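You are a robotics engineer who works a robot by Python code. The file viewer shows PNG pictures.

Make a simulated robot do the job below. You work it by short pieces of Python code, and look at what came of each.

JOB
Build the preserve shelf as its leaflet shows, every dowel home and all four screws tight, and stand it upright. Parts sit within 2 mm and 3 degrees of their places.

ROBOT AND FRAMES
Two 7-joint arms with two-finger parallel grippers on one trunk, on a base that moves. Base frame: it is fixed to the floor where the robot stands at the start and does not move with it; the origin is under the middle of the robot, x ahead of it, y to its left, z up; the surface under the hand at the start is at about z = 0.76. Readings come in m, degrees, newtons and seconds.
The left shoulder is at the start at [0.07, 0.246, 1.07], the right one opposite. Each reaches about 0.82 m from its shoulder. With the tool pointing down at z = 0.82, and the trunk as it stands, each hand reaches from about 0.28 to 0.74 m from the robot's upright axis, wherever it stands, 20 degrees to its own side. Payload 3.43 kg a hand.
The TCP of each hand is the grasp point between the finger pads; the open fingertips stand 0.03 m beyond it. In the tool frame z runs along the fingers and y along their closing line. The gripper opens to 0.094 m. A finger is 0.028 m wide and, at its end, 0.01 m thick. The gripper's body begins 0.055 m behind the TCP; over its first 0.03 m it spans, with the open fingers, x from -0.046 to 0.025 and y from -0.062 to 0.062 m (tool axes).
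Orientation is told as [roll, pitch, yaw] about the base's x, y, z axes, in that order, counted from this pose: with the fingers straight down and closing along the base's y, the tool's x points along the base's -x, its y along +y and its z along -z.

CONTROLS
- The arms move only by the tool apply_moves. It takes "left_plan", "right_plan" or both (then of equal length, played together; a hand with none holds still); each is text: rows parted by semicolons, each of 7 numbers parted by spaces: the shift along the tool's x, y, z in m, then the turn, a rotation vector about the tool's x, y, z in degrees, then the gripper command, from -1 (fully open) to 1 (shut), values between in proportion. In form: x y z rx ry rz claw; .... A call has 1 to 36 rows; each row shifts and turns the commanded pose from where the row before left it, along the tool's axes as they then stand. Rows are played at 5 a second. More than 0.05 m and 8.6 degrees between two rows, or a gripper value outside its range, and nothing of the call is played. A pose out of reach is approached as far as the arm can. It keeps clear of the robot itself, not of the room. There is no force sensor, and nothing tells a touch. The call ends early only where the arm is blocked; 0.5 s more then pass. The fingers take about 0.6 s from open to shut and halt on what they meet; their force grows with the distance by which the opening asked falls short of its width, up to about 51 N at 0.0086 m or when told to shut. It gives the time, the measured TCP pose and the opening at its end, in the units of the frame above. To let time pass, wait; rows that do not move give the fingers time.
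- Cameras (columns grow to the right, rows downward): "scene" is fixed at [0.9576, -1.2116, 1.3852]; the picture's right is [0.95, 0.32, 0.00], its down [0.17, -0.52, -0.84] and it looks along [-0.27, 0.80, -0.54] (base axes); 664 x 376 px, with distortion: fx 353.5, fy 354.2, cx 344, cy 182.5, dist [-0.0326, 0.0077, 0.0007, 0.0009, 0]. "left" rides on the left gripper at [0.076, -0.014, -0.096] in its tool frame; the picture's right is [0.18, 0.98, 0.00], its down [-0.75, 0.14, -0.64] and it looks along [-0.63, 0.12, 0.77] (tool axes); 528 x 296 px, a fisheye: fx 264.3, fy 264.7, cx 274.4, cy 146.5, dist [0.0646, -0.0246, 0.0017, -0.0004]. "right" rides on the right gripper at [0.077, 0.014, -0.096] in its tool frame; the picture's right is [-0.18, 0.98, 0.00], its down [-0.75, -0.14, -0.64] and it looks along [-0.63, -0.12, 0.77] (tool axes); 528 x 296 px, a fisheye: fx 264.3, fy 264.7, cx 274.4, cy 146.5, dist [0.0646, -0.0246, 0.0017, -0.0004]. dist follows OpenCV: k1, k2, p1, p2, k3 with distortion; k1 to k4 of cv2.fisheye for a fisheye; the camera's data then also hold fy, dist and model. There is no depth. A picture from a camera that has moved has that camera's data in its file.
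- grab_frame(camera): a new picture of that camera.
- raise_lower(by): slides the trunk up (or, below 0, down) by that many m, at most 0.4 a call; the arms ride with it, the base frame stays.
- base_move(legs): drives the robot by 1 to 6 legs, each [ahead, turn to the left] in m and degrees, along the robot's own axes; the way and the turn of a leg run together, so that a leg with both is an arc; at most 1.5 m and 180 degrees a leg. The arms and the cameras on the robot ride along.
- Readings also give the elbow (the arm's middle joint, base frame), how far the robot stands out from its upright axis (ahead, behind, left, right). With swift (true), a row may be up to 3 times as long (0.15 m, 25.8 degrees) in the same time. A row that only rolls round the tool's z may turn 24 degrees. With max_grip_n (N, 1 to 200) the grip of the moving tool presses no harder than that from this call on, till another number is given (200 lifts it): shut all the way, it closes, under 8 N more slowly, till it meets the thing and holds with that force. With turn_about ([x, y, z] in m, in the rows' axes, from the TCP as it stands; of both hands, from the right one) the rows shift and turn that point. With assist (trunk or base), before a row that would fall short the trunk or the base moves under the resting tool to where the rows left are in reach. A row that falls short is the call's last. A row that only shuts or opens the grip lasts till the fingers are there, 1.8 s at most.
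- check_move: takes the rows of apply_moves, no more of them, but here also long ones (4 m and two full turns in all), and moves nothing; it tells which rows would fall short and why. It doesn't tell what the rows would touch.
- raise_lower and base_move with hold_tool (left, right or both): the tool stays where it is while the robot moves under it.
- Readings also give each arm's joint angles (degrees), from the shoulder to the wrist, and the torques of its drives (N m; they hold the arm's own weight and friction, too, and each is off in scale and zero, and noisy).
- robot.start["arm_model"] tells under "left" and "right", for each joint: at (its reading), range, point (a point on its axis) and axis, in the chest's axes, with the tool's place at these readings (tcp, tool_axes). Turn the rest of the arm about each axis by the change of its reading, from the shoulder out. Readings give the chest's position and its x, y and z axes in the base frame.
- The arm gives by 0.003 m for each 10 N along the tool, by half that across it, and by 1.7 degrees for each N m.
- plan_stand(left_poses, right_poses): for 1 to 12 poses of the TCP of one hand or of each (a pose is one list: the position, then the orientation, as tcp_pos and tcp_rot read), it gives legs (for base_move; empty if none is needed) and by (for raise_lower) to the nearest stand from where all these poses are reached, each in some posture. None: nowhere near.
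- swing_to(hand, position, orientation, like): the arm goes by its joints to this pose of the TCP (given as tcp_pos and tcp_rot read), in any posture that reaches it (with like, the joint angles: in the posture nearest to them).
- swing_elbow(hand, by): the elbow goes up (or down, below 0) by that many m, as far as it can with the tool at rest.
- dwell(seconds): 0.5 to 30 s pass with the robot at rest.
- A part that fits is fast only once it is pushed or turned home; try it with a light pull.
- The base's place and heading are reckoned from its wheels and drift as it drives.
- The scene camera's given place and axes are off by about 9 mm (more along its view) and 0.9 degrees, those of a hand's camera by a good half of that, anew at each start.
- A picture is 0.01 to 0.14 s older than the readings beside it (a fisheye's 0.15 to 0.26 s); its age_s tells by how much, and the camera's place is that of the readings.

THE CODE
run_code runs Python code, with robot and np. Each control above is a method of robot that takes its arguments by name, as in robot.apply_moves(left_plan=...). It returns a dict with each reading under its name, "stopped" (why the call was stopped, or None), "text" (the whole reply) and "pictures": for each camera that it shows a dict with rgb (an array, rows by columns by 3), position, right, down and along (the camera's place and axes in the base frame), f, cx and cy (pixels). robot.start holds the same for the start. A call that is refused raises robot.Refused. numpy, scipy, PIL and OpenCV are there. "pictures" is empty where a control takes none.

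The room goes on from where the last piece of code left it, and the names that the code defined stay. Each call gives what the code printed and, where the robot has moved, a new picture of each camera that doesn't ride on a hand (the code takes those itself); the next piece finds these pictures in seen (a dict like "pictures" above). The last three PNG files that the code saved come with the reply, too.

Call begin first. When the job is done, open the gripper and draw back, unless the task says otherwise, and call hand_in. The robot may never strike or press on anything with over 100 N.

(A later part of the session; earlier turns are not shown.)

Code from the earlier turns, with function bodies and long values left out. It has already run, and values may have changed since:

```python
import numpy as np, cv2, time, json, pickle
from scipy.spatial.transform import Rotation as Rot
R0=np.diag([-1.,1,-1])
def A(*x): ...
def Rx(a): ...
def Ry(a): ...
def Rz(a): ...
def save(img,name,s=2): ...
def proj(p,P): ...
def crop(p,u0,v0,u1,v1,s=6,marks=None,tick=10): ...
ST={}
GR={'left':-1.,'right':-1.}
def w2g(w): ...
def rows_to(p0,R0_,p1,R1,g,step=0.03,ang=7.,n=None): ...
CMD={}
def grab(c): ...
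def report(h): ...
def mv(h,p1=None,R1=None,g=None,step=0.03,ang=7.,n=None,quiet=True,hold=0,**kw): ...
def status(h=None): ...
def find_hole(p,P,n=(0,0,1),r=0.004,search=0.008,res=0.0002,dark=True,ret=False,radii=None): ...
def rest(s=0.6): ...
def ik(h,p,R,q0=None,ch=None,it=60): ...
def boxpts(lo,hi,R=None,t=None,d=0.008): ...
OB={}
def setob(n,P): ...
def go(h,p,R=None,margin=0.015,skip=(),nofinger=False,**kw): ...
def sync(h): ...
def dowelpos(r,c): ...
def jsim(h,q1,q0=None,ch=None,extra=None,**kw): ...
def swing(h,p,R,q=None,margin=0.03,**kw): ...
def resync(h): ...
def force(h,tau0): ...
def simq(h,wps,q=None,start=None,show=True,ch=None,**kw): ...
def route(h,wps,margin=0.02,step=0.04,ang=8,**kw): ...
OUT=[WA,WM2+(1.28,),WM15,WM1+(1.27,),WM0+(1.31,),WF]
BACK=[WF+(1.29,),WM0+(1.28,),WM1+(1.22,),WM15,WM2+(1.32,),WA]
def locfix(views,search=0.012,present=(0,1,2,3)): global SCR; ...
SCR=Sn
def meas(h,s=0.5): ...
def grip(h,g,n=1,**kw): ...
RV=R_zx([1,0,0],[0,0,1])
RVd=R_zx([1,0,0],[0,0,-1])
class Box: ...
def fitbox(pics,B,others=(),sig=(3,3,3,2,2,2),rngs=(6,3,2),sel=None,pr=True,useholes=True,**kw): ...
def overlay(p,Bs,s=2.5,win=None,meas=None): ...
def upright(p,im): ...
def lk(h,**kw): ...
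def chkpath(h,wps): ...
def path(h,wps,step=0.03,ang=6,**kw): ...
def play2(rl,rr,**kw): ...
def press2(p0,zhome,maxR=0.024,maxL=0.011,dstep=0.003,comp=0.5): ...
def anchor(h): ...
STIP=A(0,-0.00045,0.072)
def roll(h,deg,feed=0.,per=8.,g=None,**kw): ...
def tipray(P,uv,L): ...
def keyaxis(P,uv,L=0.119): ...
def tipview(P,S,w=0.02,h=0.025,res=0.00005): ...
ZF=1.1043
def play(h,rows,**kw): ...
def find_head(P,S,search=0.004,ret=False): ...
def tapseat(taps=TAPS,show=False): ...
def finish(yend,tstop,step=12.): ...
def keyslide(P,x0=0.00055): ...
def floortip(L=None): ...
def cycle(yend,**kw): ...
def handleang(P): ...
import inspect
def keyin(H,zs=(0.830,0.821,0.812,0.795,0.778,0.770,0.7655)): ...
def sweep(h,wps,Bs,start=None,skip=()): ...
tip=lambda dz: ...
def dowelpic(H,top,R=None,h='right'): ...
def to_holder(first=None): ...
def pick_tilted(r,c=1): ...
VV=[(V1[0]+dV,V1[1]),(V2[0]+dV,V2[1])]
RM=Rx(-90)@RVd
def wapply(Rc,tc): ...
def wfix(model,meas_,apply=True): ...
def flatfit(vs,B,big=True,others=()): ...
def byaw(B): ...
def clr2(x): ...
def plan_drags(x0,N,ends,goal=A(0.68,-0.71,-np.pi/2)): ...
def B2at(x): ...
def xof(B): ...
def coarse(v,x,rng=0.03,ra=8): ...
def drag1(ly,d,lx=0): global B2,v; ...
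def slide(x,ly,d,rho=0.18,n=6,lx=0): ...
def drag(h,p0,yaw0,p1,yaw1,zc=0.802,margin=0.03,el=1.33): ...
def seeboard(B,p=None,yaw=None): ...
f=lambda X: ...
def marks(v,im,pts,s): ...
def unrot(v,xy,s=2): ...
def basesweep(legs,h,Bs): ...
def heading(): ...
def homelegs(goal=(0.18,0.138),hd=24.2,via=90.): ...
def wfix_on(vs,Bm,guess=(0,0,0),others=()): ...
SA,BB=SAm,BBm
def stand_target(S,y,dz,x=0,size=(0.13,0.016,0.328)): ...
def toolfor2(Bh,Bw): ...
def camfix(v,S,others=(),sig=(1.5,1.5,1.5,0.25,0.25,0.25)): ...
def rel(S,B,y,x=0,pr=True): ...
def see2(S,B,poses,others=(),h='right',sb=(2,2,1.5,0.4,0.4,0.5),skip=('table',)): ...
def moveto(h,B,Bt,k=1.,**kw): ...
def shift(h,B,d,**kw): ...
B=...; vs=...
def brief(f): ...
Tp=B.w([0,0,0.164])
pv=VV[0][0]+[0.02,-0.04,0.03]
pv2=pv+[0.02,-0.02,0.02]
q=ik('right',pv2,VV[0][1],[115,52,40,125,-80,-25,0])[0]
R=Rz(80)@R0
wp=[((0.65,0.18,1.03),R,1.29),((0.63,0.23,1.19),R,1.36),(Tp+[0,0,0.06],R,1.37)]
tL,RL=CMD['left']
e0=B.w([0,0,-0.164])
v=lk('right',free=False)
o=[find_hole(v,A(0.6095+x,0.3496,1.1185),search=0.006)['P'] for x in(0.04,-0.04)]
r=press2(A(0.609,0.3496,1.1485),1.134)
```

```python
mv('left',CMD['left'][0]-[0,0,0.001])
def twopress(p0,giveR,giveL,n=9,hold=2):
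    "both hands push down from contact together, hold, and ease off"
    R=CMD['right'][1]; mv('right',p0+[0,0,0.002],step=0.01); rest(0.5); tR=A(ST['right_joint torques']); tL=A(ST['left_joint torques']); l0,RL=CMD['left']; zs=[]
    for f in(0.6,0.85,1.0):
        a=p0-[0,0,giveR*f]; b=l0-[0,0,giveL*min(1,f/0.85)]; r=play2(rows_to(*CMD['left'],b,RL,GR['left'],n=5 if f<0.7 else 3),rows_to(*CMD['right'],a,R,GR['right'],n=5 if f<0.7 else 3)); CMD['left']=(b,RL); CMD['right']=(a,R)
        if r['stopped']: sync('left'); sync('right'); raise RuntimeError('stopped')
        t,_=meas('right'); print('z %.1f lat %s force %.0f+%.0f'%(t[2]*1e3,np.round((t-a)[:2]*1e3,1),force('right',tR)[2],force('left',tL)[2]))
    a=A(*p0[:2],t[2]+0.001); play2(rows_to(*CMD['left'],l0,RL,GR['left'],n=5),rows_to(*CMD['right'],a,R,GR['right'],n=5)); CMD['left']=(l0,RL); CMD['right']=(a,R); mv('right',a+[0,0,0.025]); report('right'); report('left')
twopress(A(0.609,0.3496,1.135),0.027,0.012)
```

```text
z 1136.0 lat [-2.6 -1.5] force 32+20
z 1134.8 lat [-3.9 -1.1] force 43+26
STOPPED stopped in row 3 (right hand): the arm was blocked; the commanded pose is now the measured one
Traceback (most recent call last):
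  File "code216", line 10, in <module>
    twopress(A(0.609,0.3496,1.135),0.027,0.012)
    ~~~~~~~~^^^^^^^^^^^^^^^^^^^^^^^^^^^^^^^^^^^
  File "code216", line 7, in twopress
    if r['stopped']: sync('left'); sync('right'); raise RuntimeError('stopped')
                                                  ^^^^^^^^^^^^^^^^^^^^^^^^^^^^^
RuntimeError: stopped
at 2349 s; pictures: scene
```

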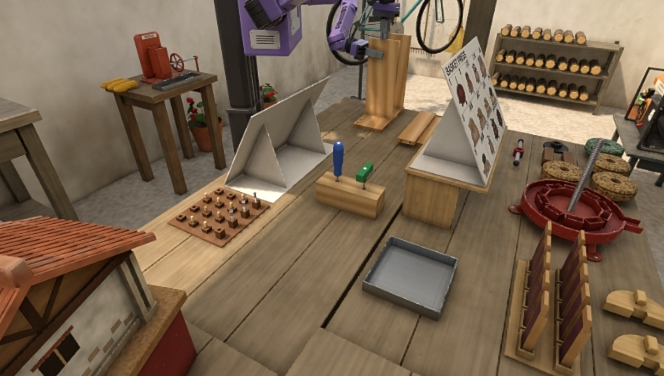

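```python
status(); print(ST['left_joint torques'],ST['right_joint torques'])
mv('right',CMD['right'][0]+[0,0,0.03],step=0.01); report('right'); report('left'); print(ST['left_joint torques'])
resync('right')
tl,Rl=meas('left'); CMD['left']=(tl,Rl); anchor('left'); report('left'); print(ST['left_joint torques'])
v=lk('right'); o=[find_hole(v,A(0.6095+x,0.3496,1.1045),search=0.006)['P'] for x in(0.04,-0.04)]; print(np.mean(o,0),o[0]-o[1])
R=Rz(80)@R0
route('right',[((0.63,0.23,1.19),R,1.35),((0.65,0.19,1.02),R,1.27),(VV[0][0],VV[0][1],1.24)]); status('right')
B=stand_target(SA,-0.018,0.0007); B,vs=see2(SA,B,[VV[0],VV[1]],[BB],sb=(1,1,1,0.3,0.3,0.3)); rel(SA,B,-0.018)
save(np.vstack([np.ascontiguousarray(crop(v_,170,0,390,90,5,tick=0)[::-1,::-1]) for v_ in vs]),'a.png',1); status('right')
```

```text
left [0.5825 0.3486 1.0459] [   0.    82.3 -179.9] w 0.0201 q [93.5, 36.2, 53.7, 133.1, -47.6, 89.3, 89.1] el [0.3034 0.6349 1.2299]
right [0.6068 0.3488 1.1337] [-0.3 -0.6 80. ] w 0.0021 q [118.8, 12.4, 70.9, 86.8, -31.9, -96.3, 40.5] el [0.5925 0.0159 1.3634]
chest [0.1736 0.137  1.2322] base [0.1896, 0.1132, 15.1]
[11.44, 0.34, 6.78, 3.29, -0.27, -0.23, -0.05] [-0.88, -4.13, -4.79, 1.83, -0.4, 0.46, 0.13]
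right at [0.611  0.3519 1.1594] [-0.5 -0.7 80.1] err mm [ 4.3  3.1 -4.3] deg [ 0.1 -0.2  0.1] w 0.0
right at [0.611  0.3519 1.1594] [-0.5 -0.7 80.1] err mm [ 4.3  3.1 -4.3] deg [ 0.1 -0.2  0.1] w 0.0
left at [0.5829 0.349  1.0459] [   0.5   82.3 -179.5] err mm [0.4 0.4 0. ] deg [-0.1 -0.  -0.1] w 0.0201
[10.95, 0.46, 6.62, 0.37, -0.07, 0.28, -0.07]
left at [0.5819 0.3507 1.0457] [   0.9   82.3 -179.2] err mm [-0.5 -0.  -0.8] deg [-0.1  0.  -0.1] w 0.0201
[13.67, 1.84, 9.36, 2.37, -0.95, 0.24, 0.09]
[0.6063 0.3506 1.1045] [ 0.0799 -0.0002  0.    ]
Traceback (most recent call last):
  File "code217", line 7, in <module>
    route('right',[((0.63,0.23,1.19),R,1.35),((0.65,0.19,1.02),R,1.27),(VV[0][0],VV[0][1],1.24)]); status('right')
    ~~~~~^^^^^^^^^^^^^^^^^^^^^^^^^^^^^^^^^^^^^^^^^^^^^^^^^^^^^^^^^^^^^^^^^^^^^^^^^^^^^^^^^^^^^^^^
RuntimeError: too close ((0.017, 'finger/held', 0, 0.17), 0.0, array([ 133.,   34.,   66.,  104.,  -24., -102.,   37.]))
at 2354 s; pictures: scene
```

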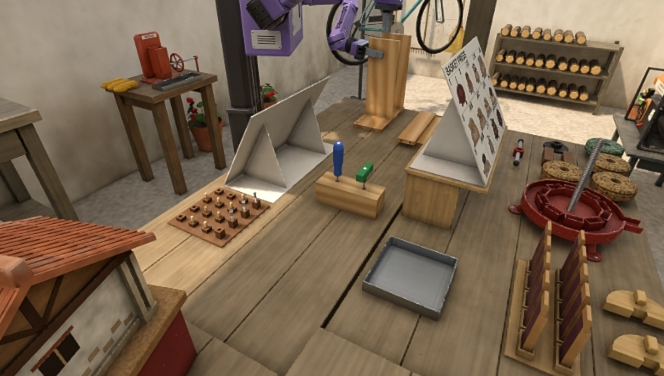

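```python
B=stand_target(SA,-0.018,0.0003); setob('held',B.pts())
mv('right',CMD['right'][0]+[0,0,0.02])
route('right',[((0.63,0.23,1.19),R,1.35),((0.65,0.19,1.02),R,1.27),(VV[0][0],VV[0][1],1.24)]); anchor('right'); status('right')
B,vs=see2(SA,B,[VV[0],VV[1]],[BB],sb=(1,1,1,0.3,0.3,0.3)); rel(SA,B,-0.018)
save(np.vstack([np.ascontiguousarray(crop(v_,170,0,390,90,5,tick=0)[::-1,::-1]) for v_ in vs]),'a.png',1); status('right')
```

```text
right [0.6062 0.2381 0.9348] [ -0.2 -35.   90.3] w 0.0 q [91.7, 51.4, 58.0, 120.6, -105.3, -33.5, 20.9] el [ 0.6128 -0.168   1.2476]
chest [0.1776 0.1396 1.2589] base [0.1896, 0.1132, 15.1]
cam shifts [array([-1.3,  0. ,  0.5]), array([-0.6,  0.1,  1.2])]
fit dx [ 0.04 -0.41 -0.47  0.28  0.06 -0.24] sd [0.17 0.29 0.25 0.15 0.08 0.1 ] n 223 holes 0 med 0.27
end rel mm [-0.15  0.38 -0.17] deg [ 0.28  0.07 -0.24]
right [0.7096 0.2508 0.9423] [  0.3 -34.9 134.8] w 0.0 q [83.0, 37.6, 74.6, 77.8, -33.7, -73.0, -64.9] el [ 0.624  -0.0984  1.2135]
chest [0.1781 0.1405 1.251 ] base [0.1896, 0.1132, 15.1]
at 2367 s; pictures: scene, a.png
```

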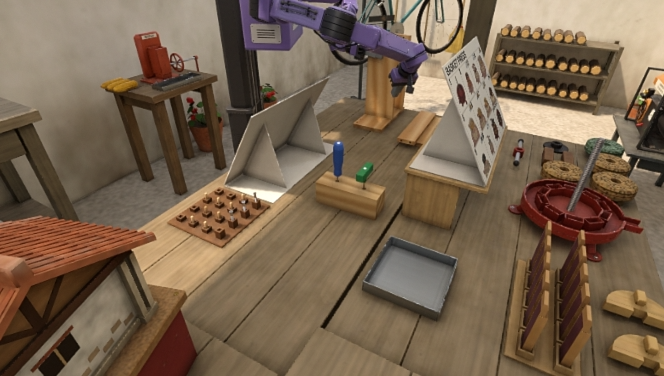

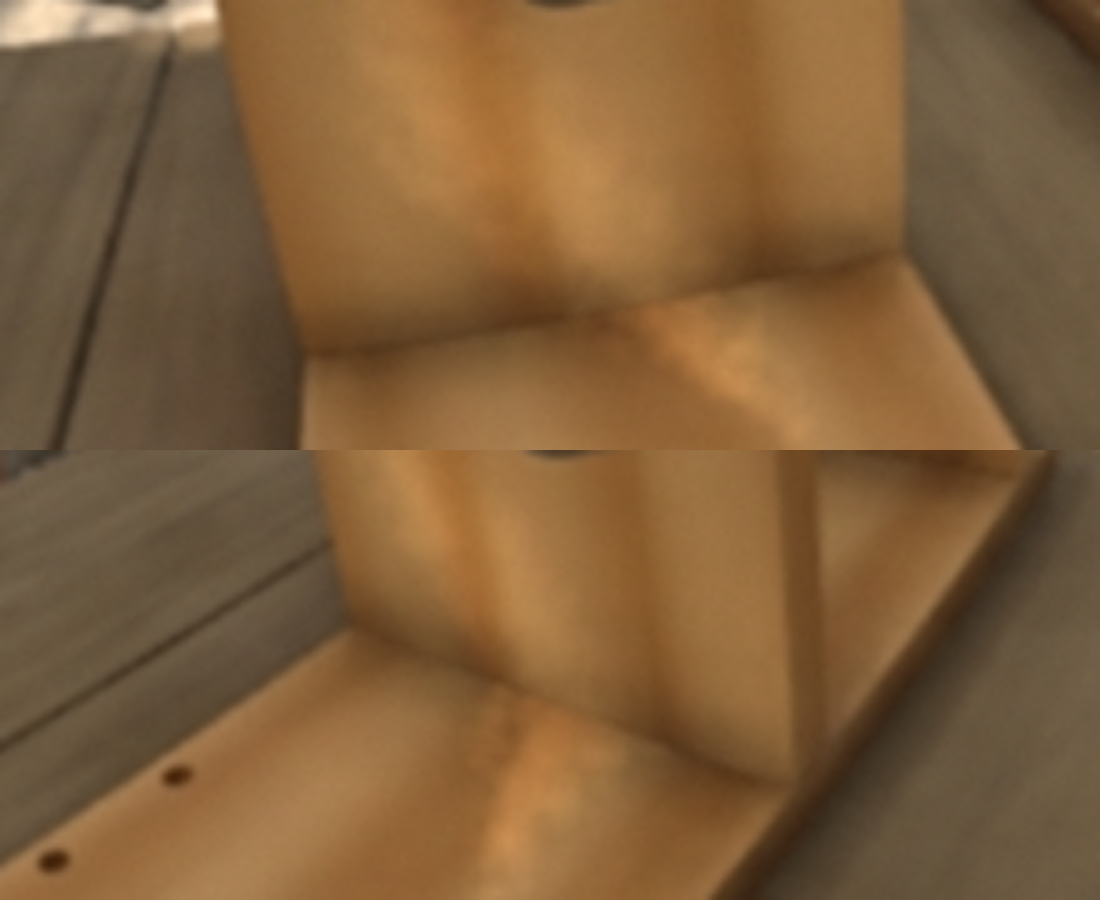

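```python
BM=stand_target(SA,-0.018,0.0); BB=stand_target(SA,0.122,0.0)
OB.pop('held',None); setob('asm',np.vstack([SA.pts(),BB.pts(),BM.pts()]))
report('left'); print(ST['left_joint torques'])
route('right',[((0.72,0.16,1.02),(0,0,80),1.27),OUT[1],OUT[2],OUT[3]])
tL,RL=meas('left'); CMD['left']=(tL,RL); anchor('left'); grip('left',w2g(0.06),3)
pg=SA.w([-0.023,-0.018,0.132]); Rg=SA.R@RVd; print(pg)
wp=[(tL-RL[:,2]*0.06+[0,0,-0.04],RL),((0.495,0.36,0.97),RV),((0.495,0.36,0.93),RM),(pg-[0.09,0,0],Rg),(pg,Rg)]
print(simq('left',wp)); print(chkpath('left',wp))
```

```text
left at [0.5815 0.3509 1.0464] [   0.5   82.2 -179.6] err mm [-0.8  0.2 -0.1] deg [-0.   0.1 -0.1] w 0.0201
[14.45, 0.77, 10.96, 3.32, -1.59, 0.18, 0.05]
[0.5865 0.3496 0.9   ]
[0.522 0.351 1.015] (0.019, 'finger/asm', 0, 0.33) 0.0 [ 86.  41.  49. 140. -63.  97.  83.]  el [0.28 0.65 1.19]
[0.495 0.36  0.97 ] (0.018, 'finger/asm', 0, 0.33) 0.0 [ 75.  41.  43. 132. -87. 105.  85.]  el [0.27 0.64 1.15]
[0.495 0.36  0.93 ] (0.02, 'finger/asm', 0, 1.0) 0.0 [ 71.  37.  42. 125. -90. 107.  -2.]  el [0.28 0.63 1.13]
[0.496 0.35  0.9  ] (0.019, 'finger/asm', 0, 0.17) 0.0 [ 66.  33.  43. 119. -92. 108. -91.]  el [0.29 0.61 1.11]
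[0.586 0.35  0.9  ] (0.012, 'body/asm', 0, 1.0) 0.0 [ 72.  25.  47. 107. -76.  98. -81.]  el [0.33 0.59 1.12]
((0.012, 'body/asm', 0, 1.0), 0, np.float64(4.172481719164836))
every row is in reach
at 2380 s; pictures: scene
```

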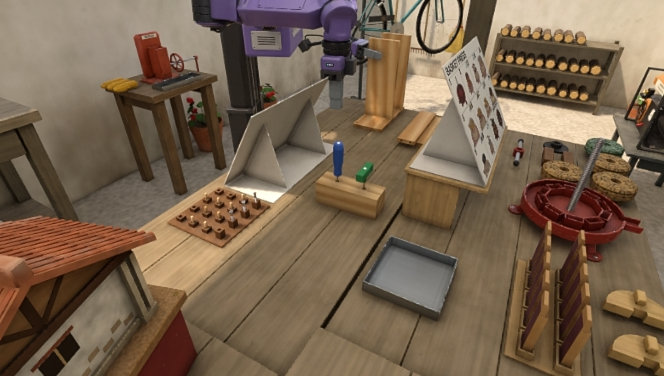

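```python
wp=[((0.57,0.3496,0.97),SA.R@RV),((0.492,0.3496,0.94),SA.R@RV),((0.492,0.355,0.92),RM),(pg-[0.09,0,0],Rg)]
print(simq('left',wp)); print(chkpath('left',wp)); path('left',wp,step=0.02,ang=6); anchor('left'); status('left')
v=lk('left'); Bf=fitbox([v],BM,[SA,BB],sig=(1.5,1.5,0.3,0.1,0.1,0.3),useholes=False); print(Bf)
save(upright(v,overlay(v,[BM,BB],2)),'a.png',1)
```

```text
[0.57 0.35 0.97] (0.018, 'body/asm', 0, 0.25) 0.0 [ 78.  33.  50. 122. -73.  98.  91.]  el [0.31 0.62 1.16]
[0.492 0.35  0.94 ] (0.021, 'finger/asm', 0, 0.25) 0.0 [ 70.  37.  44. 127. -90. 107.  85.]  el [0.28 0.63 1.13]
[0.492 0.355 0.92 ] (0.022, 'finger/asm', 0, 0.83) 0.0 [ 68.  37.  43. 123. -91. 107.  -2.]  el [0.28 0.63 1.12]
[0.496 0.35  0.9  ] (0.021, 'finger/asm', 0, 0.33) 0.0 [ 65.  34.  44. 119. -92. 107. -91.]  el [0.28 0.62 1.1 ]
((0.018, 'body/asm', 0, 0.25), 0, np.float64(16.994071053749593))
every row is in reach
left [0.4969 0.349  0.9   ] [ -9.3 -89.8   9.2] w 0.0602 q [64.4, 34.6, 44.8, 118.6, -91.7, 106.3, -90.7] el [0.2791 0.6178 1.1017]
chest [0.1783 0.1398 1.2297] base [0.1896, 0.1132, 15.1]
fit dx [-1.89  0.55  0.    0.04  0.02 -0.01] sd [0.64 0.36 0.3  0.06 0.1  0.3 ] n 61 holes 0 med 0.09
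Box c=[607.6 350.1 940. ] mm R=[ 0.04  0.02 -0.09]
at 2391 s; pictures: scene, a.png
```

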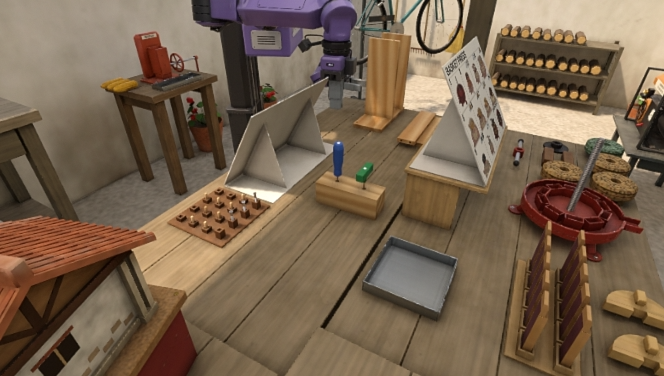

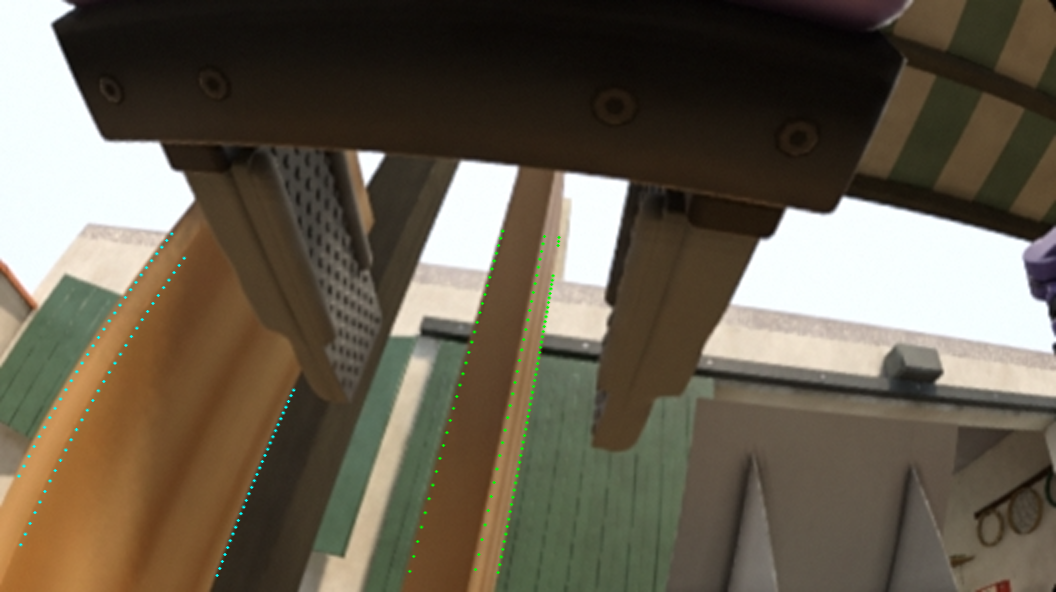

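```python
pg=SA.w([-0.017,-0.0177,0.132]); mv('left',pg,Rg,step=0.015); rest(0.5); tau0=A(ST['left_joint torques']); print(grip('left',1,3))
t,R=meas('left'); t=(t+pg)/2
HELD=[b.inv(t,Rg) for b in(SA,BB,BM)]; print(HELD)
mv('left',pg+[0,0,0.012],step=0.003); rest(0.5); report('left'); print('force',force('left',tau0),ST['left_joint torques'])
v=lk('left',free=False); sc=grab('scene'); Bs=[b.tf(*v['tool']) for b in HELD]
print(fitbox([v],Bs[1],[Bs[0],Bs[2]],sig=(1,1,1,1,1,1),useholes=False),Bs[1]); print(fitbox([v],Bs[2],[Bs[0],Bs[1]],sig=(1,1,1,1,1,1),useholes=False),Bs[2])
save(upright(v,overlay(v,Bs,2)),'a.png',1); save(crop(sc,320,10,450,150,6),'b.png',1)
mv('left',pg-[0,0,0.001],step=0.004)
```

```text
0.0202
[Box c=[132.7  17.8  16.6] mm R=[  0. -90.   0.], Box c=[-39.3 139.8  16.6] mm R=[  0. -90.   0.], Box c=[-39.3  -0.2  16.6] mm R=[  0. -90.   0.]]
left at [0.5931 0.3515 0.912 ] [-107.   -89.7  106.8] err mm [ 0.6  1.6 -0. ] deg [-0.3 -0.1 -0.2] w 0.0202
force [-3.5618  0.7139 -8.845 ] [17.15, -0.79, 11.61, 4.1, -2.41, 0.17, -0.52]
fit dx [-0.57  0.77 -0.01 -0.28 -0.23  0.88] sd [1.55 2.1  1.   0.73 0.83 2.22] n 43 holes 0 med 0.09
Box c=[609.9 491.7 950.8] mm R=[-0.56 -0.26  0.76] Box c=[610.5 490.9 950.8] mm R=[-0.28 -0.03 -0.11]
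fit dx [-0.51  0.41 -0.01 -0.46  0.05 -0.34] sd [0.73 0.96 1.   0.25 0.46 0.79] n 18 holes 0 med 0.06
Box c=[609.7 351.3 951.5] mm R=[-0.74  0.02 -0.45] Box c=[610.2 350.9 951.5] mm R=[-0.28 -0.03 -0.11]
at 2399 s; pictures: scene, a.png, b.png
```

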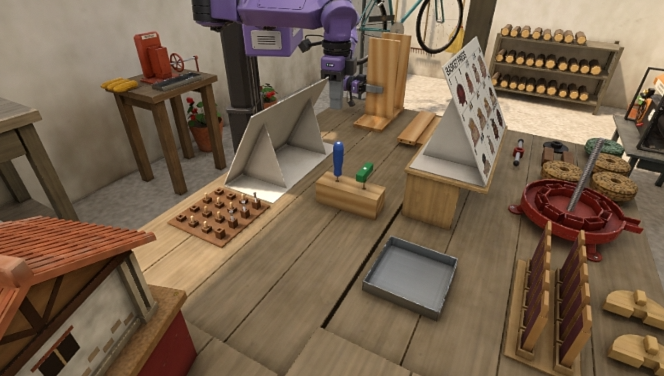

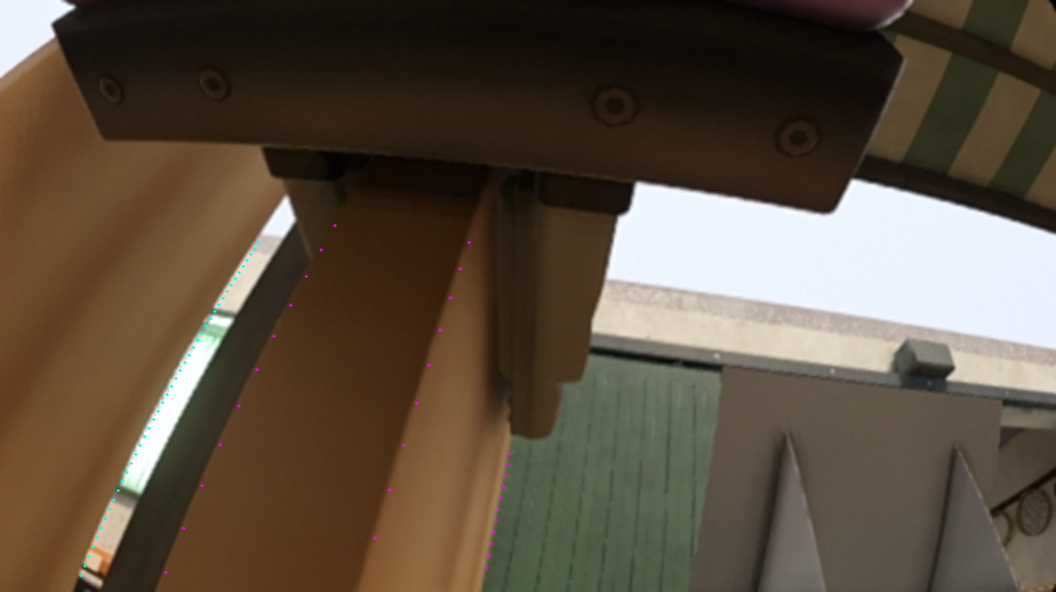

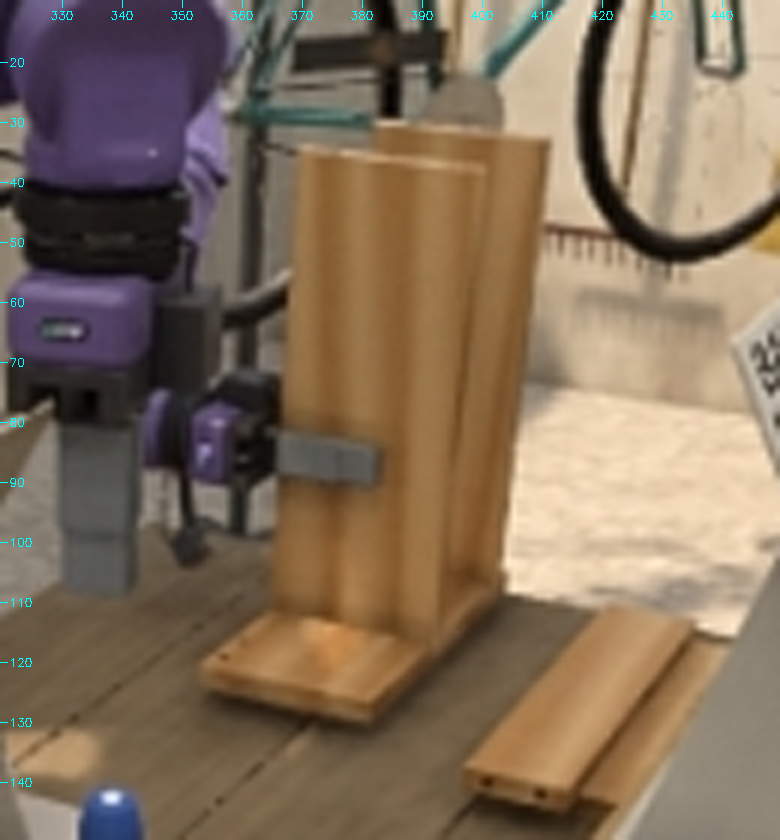

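```python
OB.pop('asm',None)
Xg=0.592
FL=[((Xg,0.355,0.99),RVd),((Xg,0.365,1.01),Rx(-45)@RVd),((Xg,0.37,1.04),Rx(-90)@RVd),((Xg,0.376,1.045),Rx(-135)@RVd),((Xg,0.376,1.0),RV),((Xg,0.376,0.972),RV)]
print(simq('left',FL)); sweep('left',FL,HELD,skip=('table',)); t_=chkpath('left',FL); print(t_); assert t_.startswith('every')
```

```text
[0.592 0.355 0.99 ] (0.06, 'cam/table', 0, 0.25) 0.0 [ 81.  33.  52. 122. -68.  94. -87.]  el [0.31 0.62 1.17]
[0.592 0.365 1.01 ] (0.134, 'cam/table', 0, 0.17) 0.0 [ 78.  39.  58. 125. -66.  87. -44.]  el [0.28 0.64 1.17]
[0.592 0.37  1.04 ] (0.195, 'cam/table', 0, 0.17) 0.0 [ 75.  45.  66. 129. -62.  82.  -3.]  el [0.26 0.65 1.16]
[0.592 0.376 1.045] (0.21, 'body/table', 0, 0.5) 0.0 [ 69.  48.  73. 130. -62.  77.  40.]  el [0.24 0.65 1.15]
[0.592 0.376 1.   ] (0.19, 'fore/table', 0, 1.0) 0.0 [ 59.  47.  76. 124. -69.  74.  88.]  el [0.23 0.64 1.11]
[0.592 0.376 0.972] (0.162, 'fore/table', 0, 1.0) 0.0 [ 57.  45.  75. 119. -73.  74.  91.]  el [0.23 0.64 1.1 ]
((0.06, 'cam/table', 0, 0.25), 0, np.float64(14.128115767751325))
  held: {'z': 0.017}
  held: {'z': 0.032}
  held: {'z': 0.034}
  held: {'z': 0.037}
  held: {'z': 0.018}
  held: {'z': 0.009}
every row is in reach
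at 2399 s; pictures: scene
```

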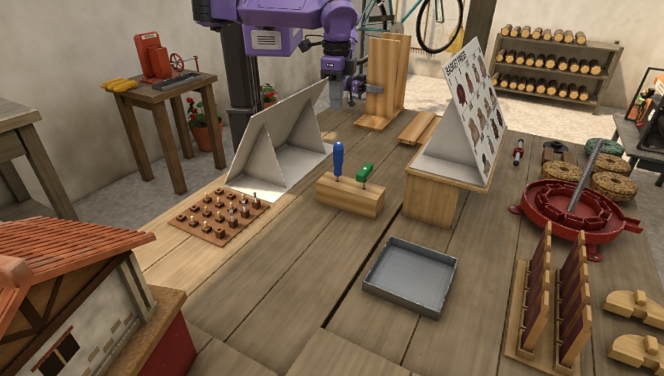

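```python
FL[4]=((Xg,0.376,1.015),RV); FL[5]=((Xg,0.376,0.975),RV)
path('left',FL[:1],step=0.012); path('left',FL[1:],step=0.015,ang=4); report('left'); anchor('left')
for z in(0.968,0.965,0.963,0.961):
    mv('left',(Xg,0.376,z),step=0.003); t,R=meas('left'); print(z,np.round((t-CMD['left'][0])*1e3,1),np.round(Rot.from_matrix(R@RV.T).as_rotvec(degrees=True),2),ST['left_joint torques'])
v=lk('left',free=False); Bs=[b.tf(*v['tool']) for b in HELD]; print(Bs)
save(upright(v,overlay(v,Bs,2)),'a.png',1); sc=grab('scene'); save(crop(sc,320,10,450,150,6),'b.png',1)
```

```text
left at [0.5916 0.3761 0.9757] [-48.7  89.7 131.3] err mm [-0.4  0.1  0.7] deg [ 0.2  0.2 -0. ] w 0.0202
0.968 [-0.4  0.2 -0.6] [0.23 0.21 0.11] [15.58, -0.21, 12.67, 7.59, -2.25, 0.47, 0.54]
0.965 [-0.1 -0.4 -0.5] [0.12 0.19 0.05] [15.38, -0.49, 12.51, 7.58, -2.23, 0.39, 0.51]
0.963 [0.2 1.1 0.8] [-0.22  0.18  0.06] [13.32, -0.73, 11.31, 7.34, -2.03, 0.12, 0.31]
0.961 [0.  0.8 2.9] [-0.4   0.18  0.01] [10.58, -0.41, 8.01, 6.26, -1.15, -0.01, 0.24]
[Box c=[ 609.   360.  1096.7] mm R=[179.66   0.16   0.05], Box c=[608.6 236.9 925.4] mm R=[179.66   0.16   0.05], Box c=[608.5 376.9 924.6] mm R=[179.66   0.16   0.05]]
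at 2420 s; pictures: scene, a.png, b.png
```

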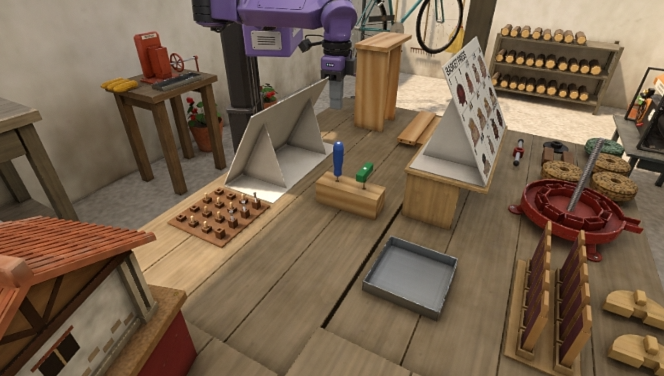

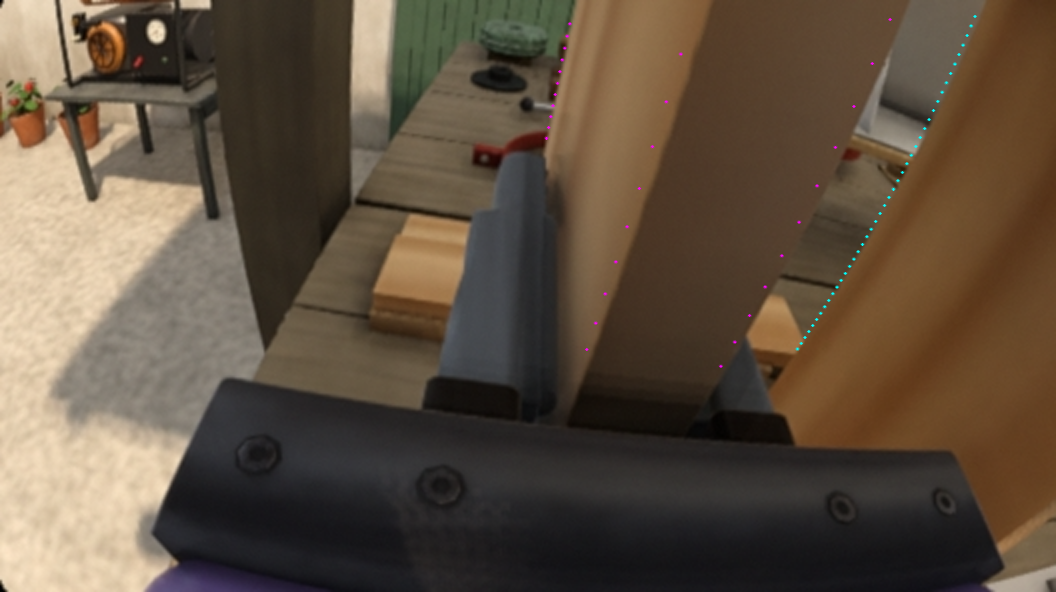

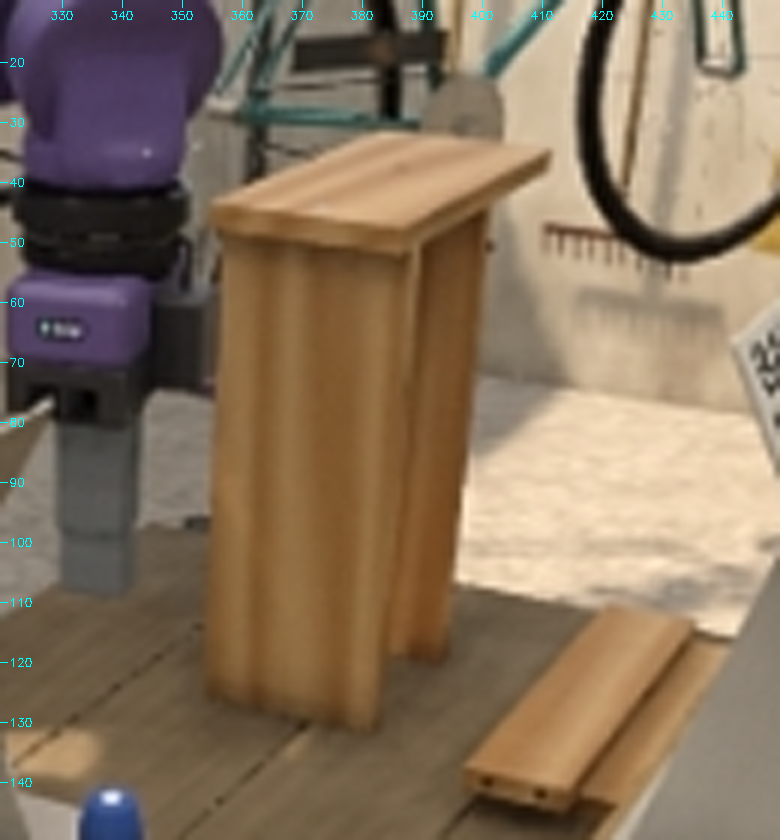

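```python
mv('left',(Xg,0.376,0.962),step=0.003)
SAf,BBf,BMf=[b.tf(A(Xg,0.3762,0.9635),RV) for b in HELD]; setob('asm',np.vstack([b.pts() for b in(SAf,BBf,BMf)]))
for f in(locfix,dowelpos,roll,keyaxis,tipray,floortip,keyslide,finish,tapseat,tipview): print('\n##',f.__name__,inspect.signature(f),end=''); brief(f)
route('right',OUT[4:]); anchor('right')
```

```text
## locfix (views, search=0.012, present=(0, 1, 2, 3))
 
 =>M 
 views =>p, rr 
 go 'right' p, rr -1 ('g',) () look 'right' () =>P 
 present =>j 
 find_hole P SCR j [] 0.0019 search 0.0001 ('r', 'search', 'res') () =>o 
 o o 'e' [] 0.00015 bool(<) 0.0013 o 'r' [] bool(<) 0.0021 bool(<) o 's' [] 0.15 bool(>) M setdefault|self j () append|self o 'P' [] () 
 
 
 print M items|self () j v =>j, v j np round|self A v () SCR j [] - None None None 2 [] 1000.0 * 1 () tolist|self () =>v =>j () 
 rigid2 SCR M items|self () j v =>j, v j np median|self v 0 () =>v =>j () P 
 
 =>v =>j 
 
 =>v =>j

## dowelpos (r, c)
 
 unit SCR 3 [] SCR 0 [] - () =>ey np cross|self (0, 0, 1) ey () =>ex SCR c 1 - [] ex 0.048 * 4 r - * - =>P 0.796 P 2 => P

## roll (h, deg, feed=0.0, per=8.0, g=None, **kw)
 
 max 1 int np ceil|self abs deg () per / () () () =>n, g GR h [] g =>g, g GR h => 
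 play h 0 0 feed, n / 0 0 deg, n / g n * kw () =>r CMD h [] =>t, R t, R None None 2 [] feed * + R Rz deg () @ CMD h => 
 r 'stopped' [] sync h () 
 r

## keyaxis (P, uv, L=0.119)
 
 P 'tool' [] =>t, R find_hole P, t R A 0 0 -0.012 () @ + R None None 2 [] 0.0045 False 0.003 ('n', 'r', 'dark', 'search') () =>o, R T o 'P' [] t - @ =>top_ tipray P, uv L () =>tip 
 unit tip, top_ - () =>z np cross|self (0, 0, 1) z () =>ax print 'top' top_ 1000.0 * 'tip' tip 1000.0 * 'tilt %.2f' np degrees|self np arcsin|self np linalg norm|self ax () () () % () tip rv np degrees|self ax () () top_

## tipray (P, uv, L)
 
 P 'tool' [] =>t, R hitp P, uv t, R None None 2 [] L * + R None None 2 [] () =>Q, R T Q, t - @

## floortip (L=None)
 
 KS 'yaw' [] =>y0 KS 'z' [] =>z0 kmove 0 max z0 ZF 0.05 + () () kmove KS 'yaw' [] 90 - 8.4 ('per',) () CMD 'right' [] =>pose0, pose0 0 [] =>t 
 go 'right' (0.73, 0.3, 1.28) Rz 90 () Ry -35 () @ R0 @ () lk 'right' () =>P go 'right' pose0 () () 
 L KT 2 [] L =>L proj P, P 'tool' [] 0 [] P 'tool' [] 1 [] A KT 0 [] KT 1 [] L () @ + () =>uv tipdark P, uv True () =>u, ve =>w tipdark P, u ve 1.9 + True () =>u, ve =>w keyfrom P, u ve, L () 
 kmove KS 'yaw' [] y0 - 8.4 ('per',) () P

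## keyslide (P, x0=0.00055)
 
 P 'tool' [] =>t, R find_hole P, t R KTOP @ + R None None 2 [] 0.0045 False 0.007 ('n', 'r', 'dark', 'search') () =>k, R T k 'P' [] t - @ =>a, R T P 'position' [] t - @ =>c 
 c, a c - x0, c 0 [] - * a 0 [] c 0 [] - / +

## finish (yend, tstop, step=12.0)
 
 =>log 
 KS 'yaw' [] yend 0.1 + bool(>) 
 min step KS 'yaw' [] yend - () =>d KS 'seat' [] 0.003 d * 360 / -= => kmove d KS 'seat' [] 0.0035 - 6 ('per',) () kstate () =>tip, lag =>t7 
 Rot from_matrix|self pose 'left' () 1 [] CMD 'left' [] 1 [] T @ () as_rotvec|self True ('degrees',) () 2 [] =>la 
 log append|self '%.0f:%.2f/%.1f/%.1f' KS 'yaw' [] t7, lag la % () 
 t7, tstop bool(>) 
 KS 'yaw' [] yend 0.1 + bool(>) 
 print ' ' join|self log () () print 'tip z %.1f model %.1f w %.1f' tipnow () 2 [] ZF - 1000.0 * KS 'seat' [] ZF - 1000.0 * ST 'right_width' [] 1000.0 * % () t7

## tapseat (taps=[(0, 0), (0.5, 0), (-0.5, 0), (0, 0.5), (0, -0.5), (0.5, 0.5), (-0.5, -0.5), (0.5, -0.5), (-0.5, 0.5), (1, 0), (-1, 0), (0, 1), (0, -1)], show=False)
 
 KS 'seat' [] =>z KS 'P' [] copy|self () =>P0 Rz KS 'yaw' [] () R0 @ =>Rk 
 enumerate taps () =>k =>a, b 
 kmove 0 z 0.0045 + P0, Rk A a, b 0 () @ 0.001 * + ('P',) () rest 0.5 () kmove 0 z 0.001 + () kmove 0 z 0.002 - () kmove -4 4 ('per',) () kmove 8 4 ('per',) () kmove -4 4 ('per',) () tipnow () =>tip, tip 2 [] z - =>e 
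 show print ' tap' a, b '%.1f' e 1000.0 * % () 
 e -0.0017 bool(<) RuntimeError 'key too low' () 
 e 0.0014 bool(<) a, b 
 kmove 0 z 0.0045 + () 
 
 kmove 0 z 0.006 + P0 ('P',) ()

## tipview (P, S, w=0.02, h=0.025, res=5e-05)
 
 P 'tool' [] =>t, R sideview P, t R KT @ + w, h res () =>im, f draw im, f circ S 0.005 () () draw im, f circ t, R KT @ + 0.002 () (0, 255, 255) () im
at 2426 s; pictures: scene
```

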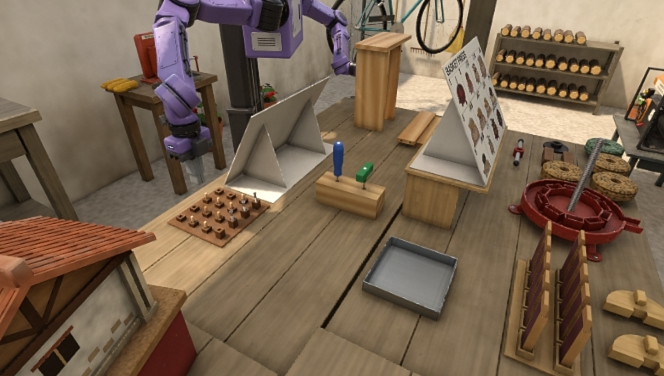

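```python
SCR_old=SCR.copy()
Sn,P=locfix([((0.525,-0.53,0.89),(0,0,0)),((0.535,-0.515,0.88),(0,0,10)),((0.545,-0.535,0.87),(0,0,-10))],search=0.008,present=(0,1,2))
print((Sn-SCR)*1e3)
im=cv2.resize(P['rgb'],None,fx=2,fy=2); save(marks(P,im,list(Sn[:3]),2),'a.png',1)
```

```text
{0: [[-1.6, -0.3], [-1.6, -1.0]], 1: [[-1.8, -0.6], [-2.2, -0.4], [-1.6, -1.1]], 2: [[-2.0, -0.5], [-2.2, -0.5]]}
[[-1.5918 -0.5681  0.    ]
 [-1.8255 -0.5648  0.    ]
 [-2.0593 -0.5616  0.    ]
 [-2.293  -0.5583  0.    ]]
at 2431 s; pictures: scene, a.png
```

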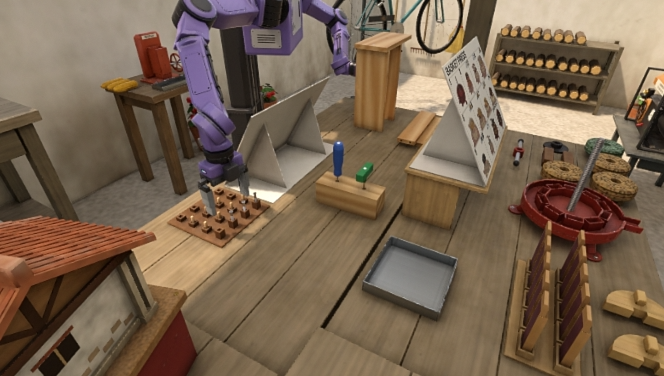

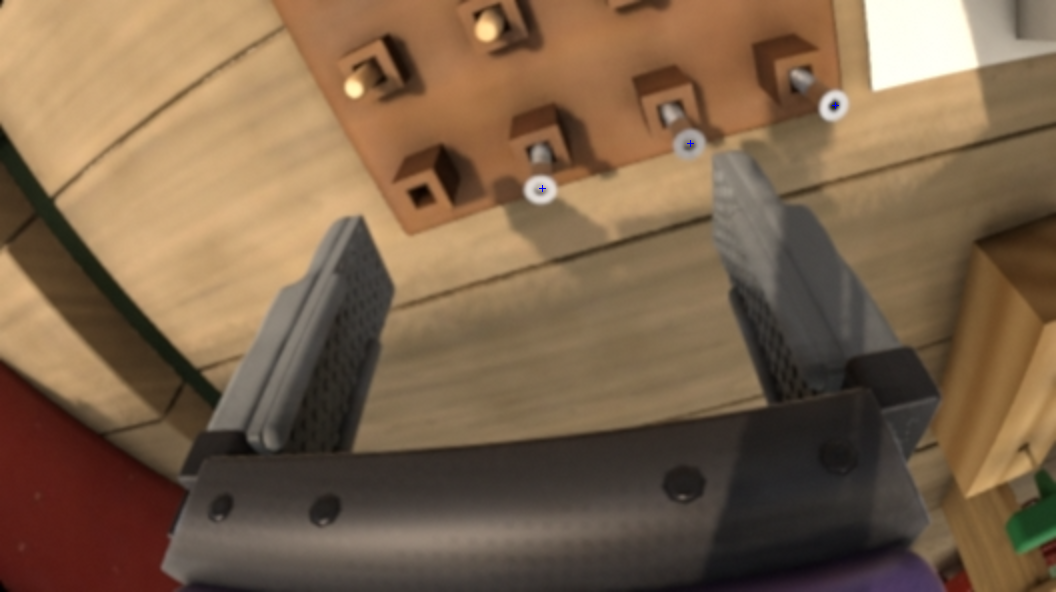

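```python
SCR=(Sn+SCR_old+[-0.0019,-0.0006,0])/2
setob('holder',boxpts([0.374,-0.612,0.76],[0.578,-0.408,0.77]))
def pick_screw(j,R=R0):
    global STIP,SR
    S=SCR[j]; tip=lambda dz: S+[0,0,dz-0.008]-R@A(0,0,0.030)
    mv('right',g=w2g(0.028)); go('right',tip(0.035),R,margin=0.012); anchor('right'); P=lk('right')
    o=find_hole(P,S,r=0.0019,search=0.004,res=0.0001); print('socket',np.round((o['P']-S)*1e3,1),round(o['r']*1e3,2))
    if np.linalg.norm(o['P']-S)<0.002: S=S+0.6*(o['P']-S)
    go('right',tip(0),R,step=0.012,margin=0.012); w=grip('right',1,2); t,Rt=meas('right'); t=(t+CMD['right'][0])/2
    mv('right',tip(0.035),step=0.006); mv('right',tip(0.08)); w=ST['right_width']; print('screw',j,'width',w); assert 0.007<w<0.0105
    STIP=R.T@(S-[0,0,0.050]-t); SR=R; print('tip in tool',np.round(STIP*1e3,1))
pick_screw(2)
P=lk('right'); t,R=P['tool']; save(crop(P,230,40,320,140,7,marks=proj(P,np.array([t+R@STIP,t+R@(STIP-[0,0,0.05])]))),'a.png',1)
Hs=SAf.w([0,-0.018,-0.008]); print(Hs)
TOPR=[BACK[1],BACK[2],BACK[3],((0.71,0.08,1.16),(0,0,45),1.34),((0.66,0.17,1.23),(0,0,60),1.38),(Hs+[0,0,0.03+0.072],(0,0,130))]
print(simq('right',TOPR))
```

```text
socket [-0.3 -0.2  0. ] 2.12
screw 2 width 0.0083
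tip in tool [ 0.1  0.  72.2]
[0.6086 0.3764 1.1042]
[ 0.6  -0.52  1.07] (0.075, 'body/leaflet', 0, 0.29) 0.0 [ 55. 128.  99.  75. -37. -92.  -3.] [  72.  127.   97.   75.  -45. -104.    5.] el [ 0.32 -0.34  1.28]
[ 0.73  -0.3    1.085] (0.087, 'finger/driver', 0, 0.91) 0.0 [  62.  112.  116.   97.  -46. -107.   36.] [  98.  108.   91.   97.  -49. -124.   45.] el [ 0.4  -0.34  1.22]
[ 0.77  -0.1    1.075] (0.087, 'finger/driver', 0, 0.22) 0.0 [  96.   87.   89.  104.  -49. -117.   56.]  el [ 0.5  -0.3   1.23]
[0.71 0.08 1.16] (0.122, 'finger/asm', 0, 1.0) 0.0 [ 105.   64.   92.  110.  -32. -129.   73.] [ 137.   59.   55.  110.  -32. -108.   57.] el [ 0.56 -0.22  1.34]
[0.66 0.17 1.23] (0.092, 'finger/asm', 0, 0.6) 0.0 [ 139.   42.   63.  104.  -18. -111.   53.] [ 133.   44.   70.  104.  -19. -116.   58.] el [ 0.57 -0.15  1.38]
[0.609 0.376 1.206] (0.072, 'finger/asm', 0, 1.0) 0.0 [ 112.    8.   90.   74.  -28. -122.    4.]  el [0.59 0.05 1.34]
((0.072, 'finger/asm', 0, 1.0), 0, np.float64(18.8535404355693))
at 2440 s; pictures: scene, a.png
```

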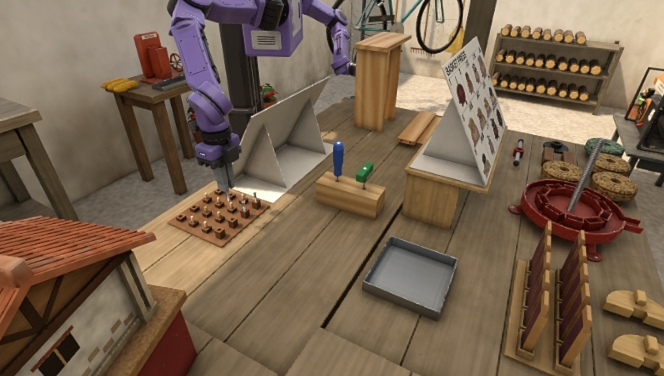

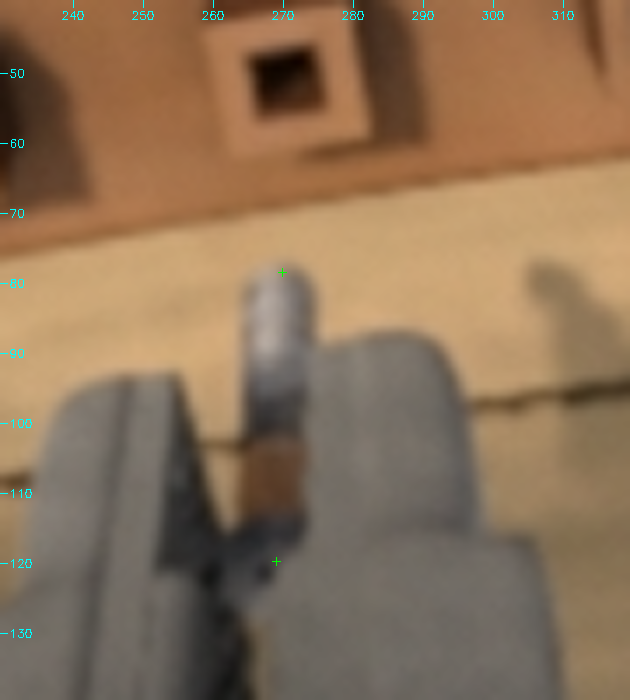

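```python
route('right',TOPR); anchor('right'); status('right')
P=lk('right'); o=find_hole(P,Hs,r=0.005,search=0.006,ret=True); print((o['P']-Hs)*1e3,o['r'],o['s'],o['e'])
Sf=fitbox([P],Box(SAf.h*2,SAf.c,SAf.R),[BBf,BMf],sig=(3,3,0.5,0.3,0.3,1),useholes=False); print(Sf, Sf.w([0,-0.018,-0.008]))
save(overlay(P,[Sf],2),'a.png',1); save(o['im'],'b.png',1)
```

```text
right [0.6083 0.3777 1.205 ] [  0.1   0.1 130. ] w 0.0083 q [116.1, 7.3, 83.6, 74.4, -25.9, -115.7, -0.7] el [0.5856 0.0437 1.3586]
chest [0.1776 0.1387 1.2339] base [0.1896, 0.1132, 15.1]
[-1.574  -0.4715  0.    ] 0.004977653174923955 1.0233185291290283 7.288776334387189e-05
fit dx [-1.63 -0.25 -0.25 -0.07 -0.03 -0.  ] sd [0.09 0.65 0.27 0.18 0.28 0.07] n 76 holes 0 med 0.05
Box c=[ 606.9  358.2 1095.9] mm R=[179.93  -0.03  -0.  ] [0.6069 0.3762 1.1039]
at 2456 s; pictures: scene, a.png, b.png
```

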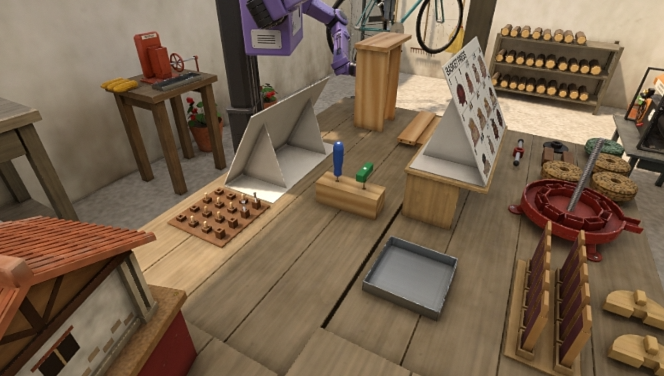

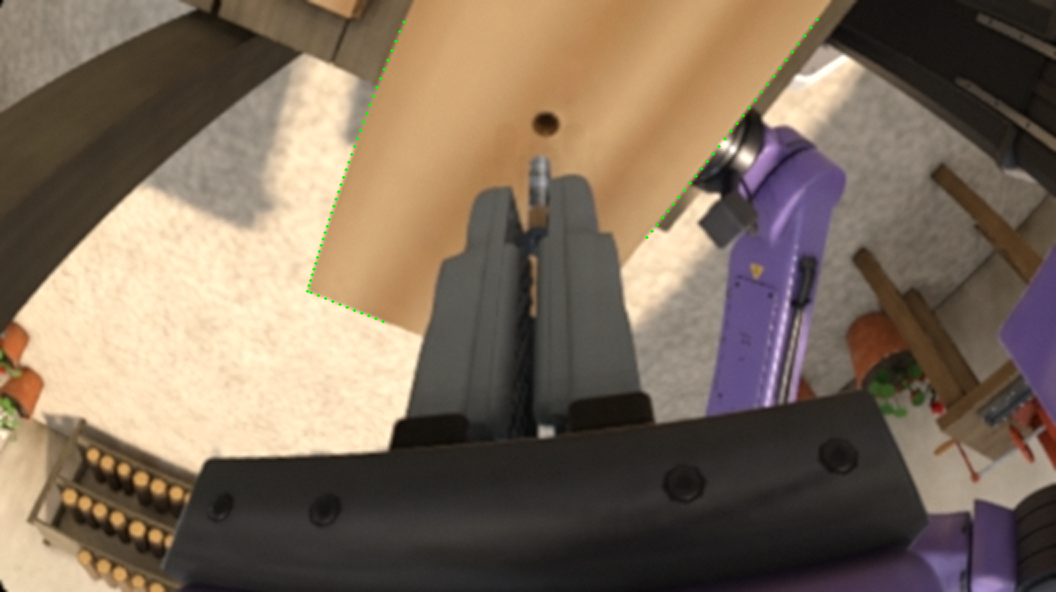

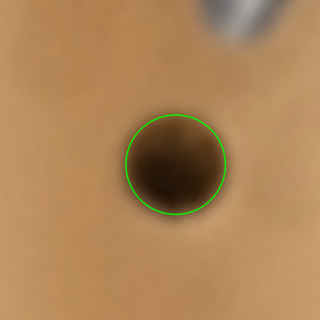

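```python
def start_screw(H,yaw,turn=120.):
    "yaw counts from the picking pose"
    ps=lambda dz,y=yaw: (A(H)+[0,0,dz]-Rz(y)@SR@STIP,Rz(y)@SR)
    mv('right',*ps(0.003),step=0.01); rest(0.5); out=[]
    for dz in(-0.006,-0.012,-0.017,-0.021):
        mv('right',*ps(dz),step=0.003); t,R=meas('right'); tip=t+R@STIP-H; out.append(np.round(tip*1e3,1).tolist())
        if tip[2]-dz>0.003: break
    print(out); d=tip[2]
    if d>-0.016: raise RuntimeError('screw not down')
    n=int(np.ceil(turn/8)); rows=[]; cur=CMD['right']
    for i in range(1,n+1): nx=ps(d-0.003-0.003*turn/360*i/n,yaw-turn*i/n); rows+=rows_to(*cur,*nx,1,n=1); cur=nx
    play('right',rows); CMD['right']=cur; t,R=meas('right'); tip=t+R@STIP-H; print('after turn',np.round(tip*1e3,1),'t7',ST['right_joint torques'][6],'w',ST['right_width'])
    mv('right',*ps(tip[2]+0.003,yaw-turn),step=0.002); t,R=meas('right'); print('light pull 3 mm',np.round((t+R@STIP-H)*1e3,1))
    mv('right',*ps(tip[2],yaw-turn),step=0.002); grip('right',w2g(0.03),3); mv('right',*ps(tip[2]+0.03,yaw-turn),step=0.01)
    return tip[2]
Hs=o['P']+(CMD['right'][0]-P['tool'][0])*[.5,.5,0]; Hs[2]=ZF
dz=start_screw(Hs,130)
P=lk('right'); Sh=Hs+[0,0,0.05+dz]; o2=find_head(P,Sh,search=0.005,ret=True); print((o2['P']-Sh)*1e3,o2['r']); save(crop(P,200,20,340,140,6),'a.png',1)
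```

```text
[[0.0, -0.7, -5.5], [-0.4, -0.7, -12.2], [-0.2, 0.3, -17.6], [-0.1, -0.5, -20.2]]
after turn [ -0.4   1.8 -22.1] t7 0.18 w 0.0083
light pull 3 mm [  0.5   1.5 -22.3]
[1.8475 0.4575 0.    ] 0.005232409807173461
at 2472 s; pictures: scene, a.png
```

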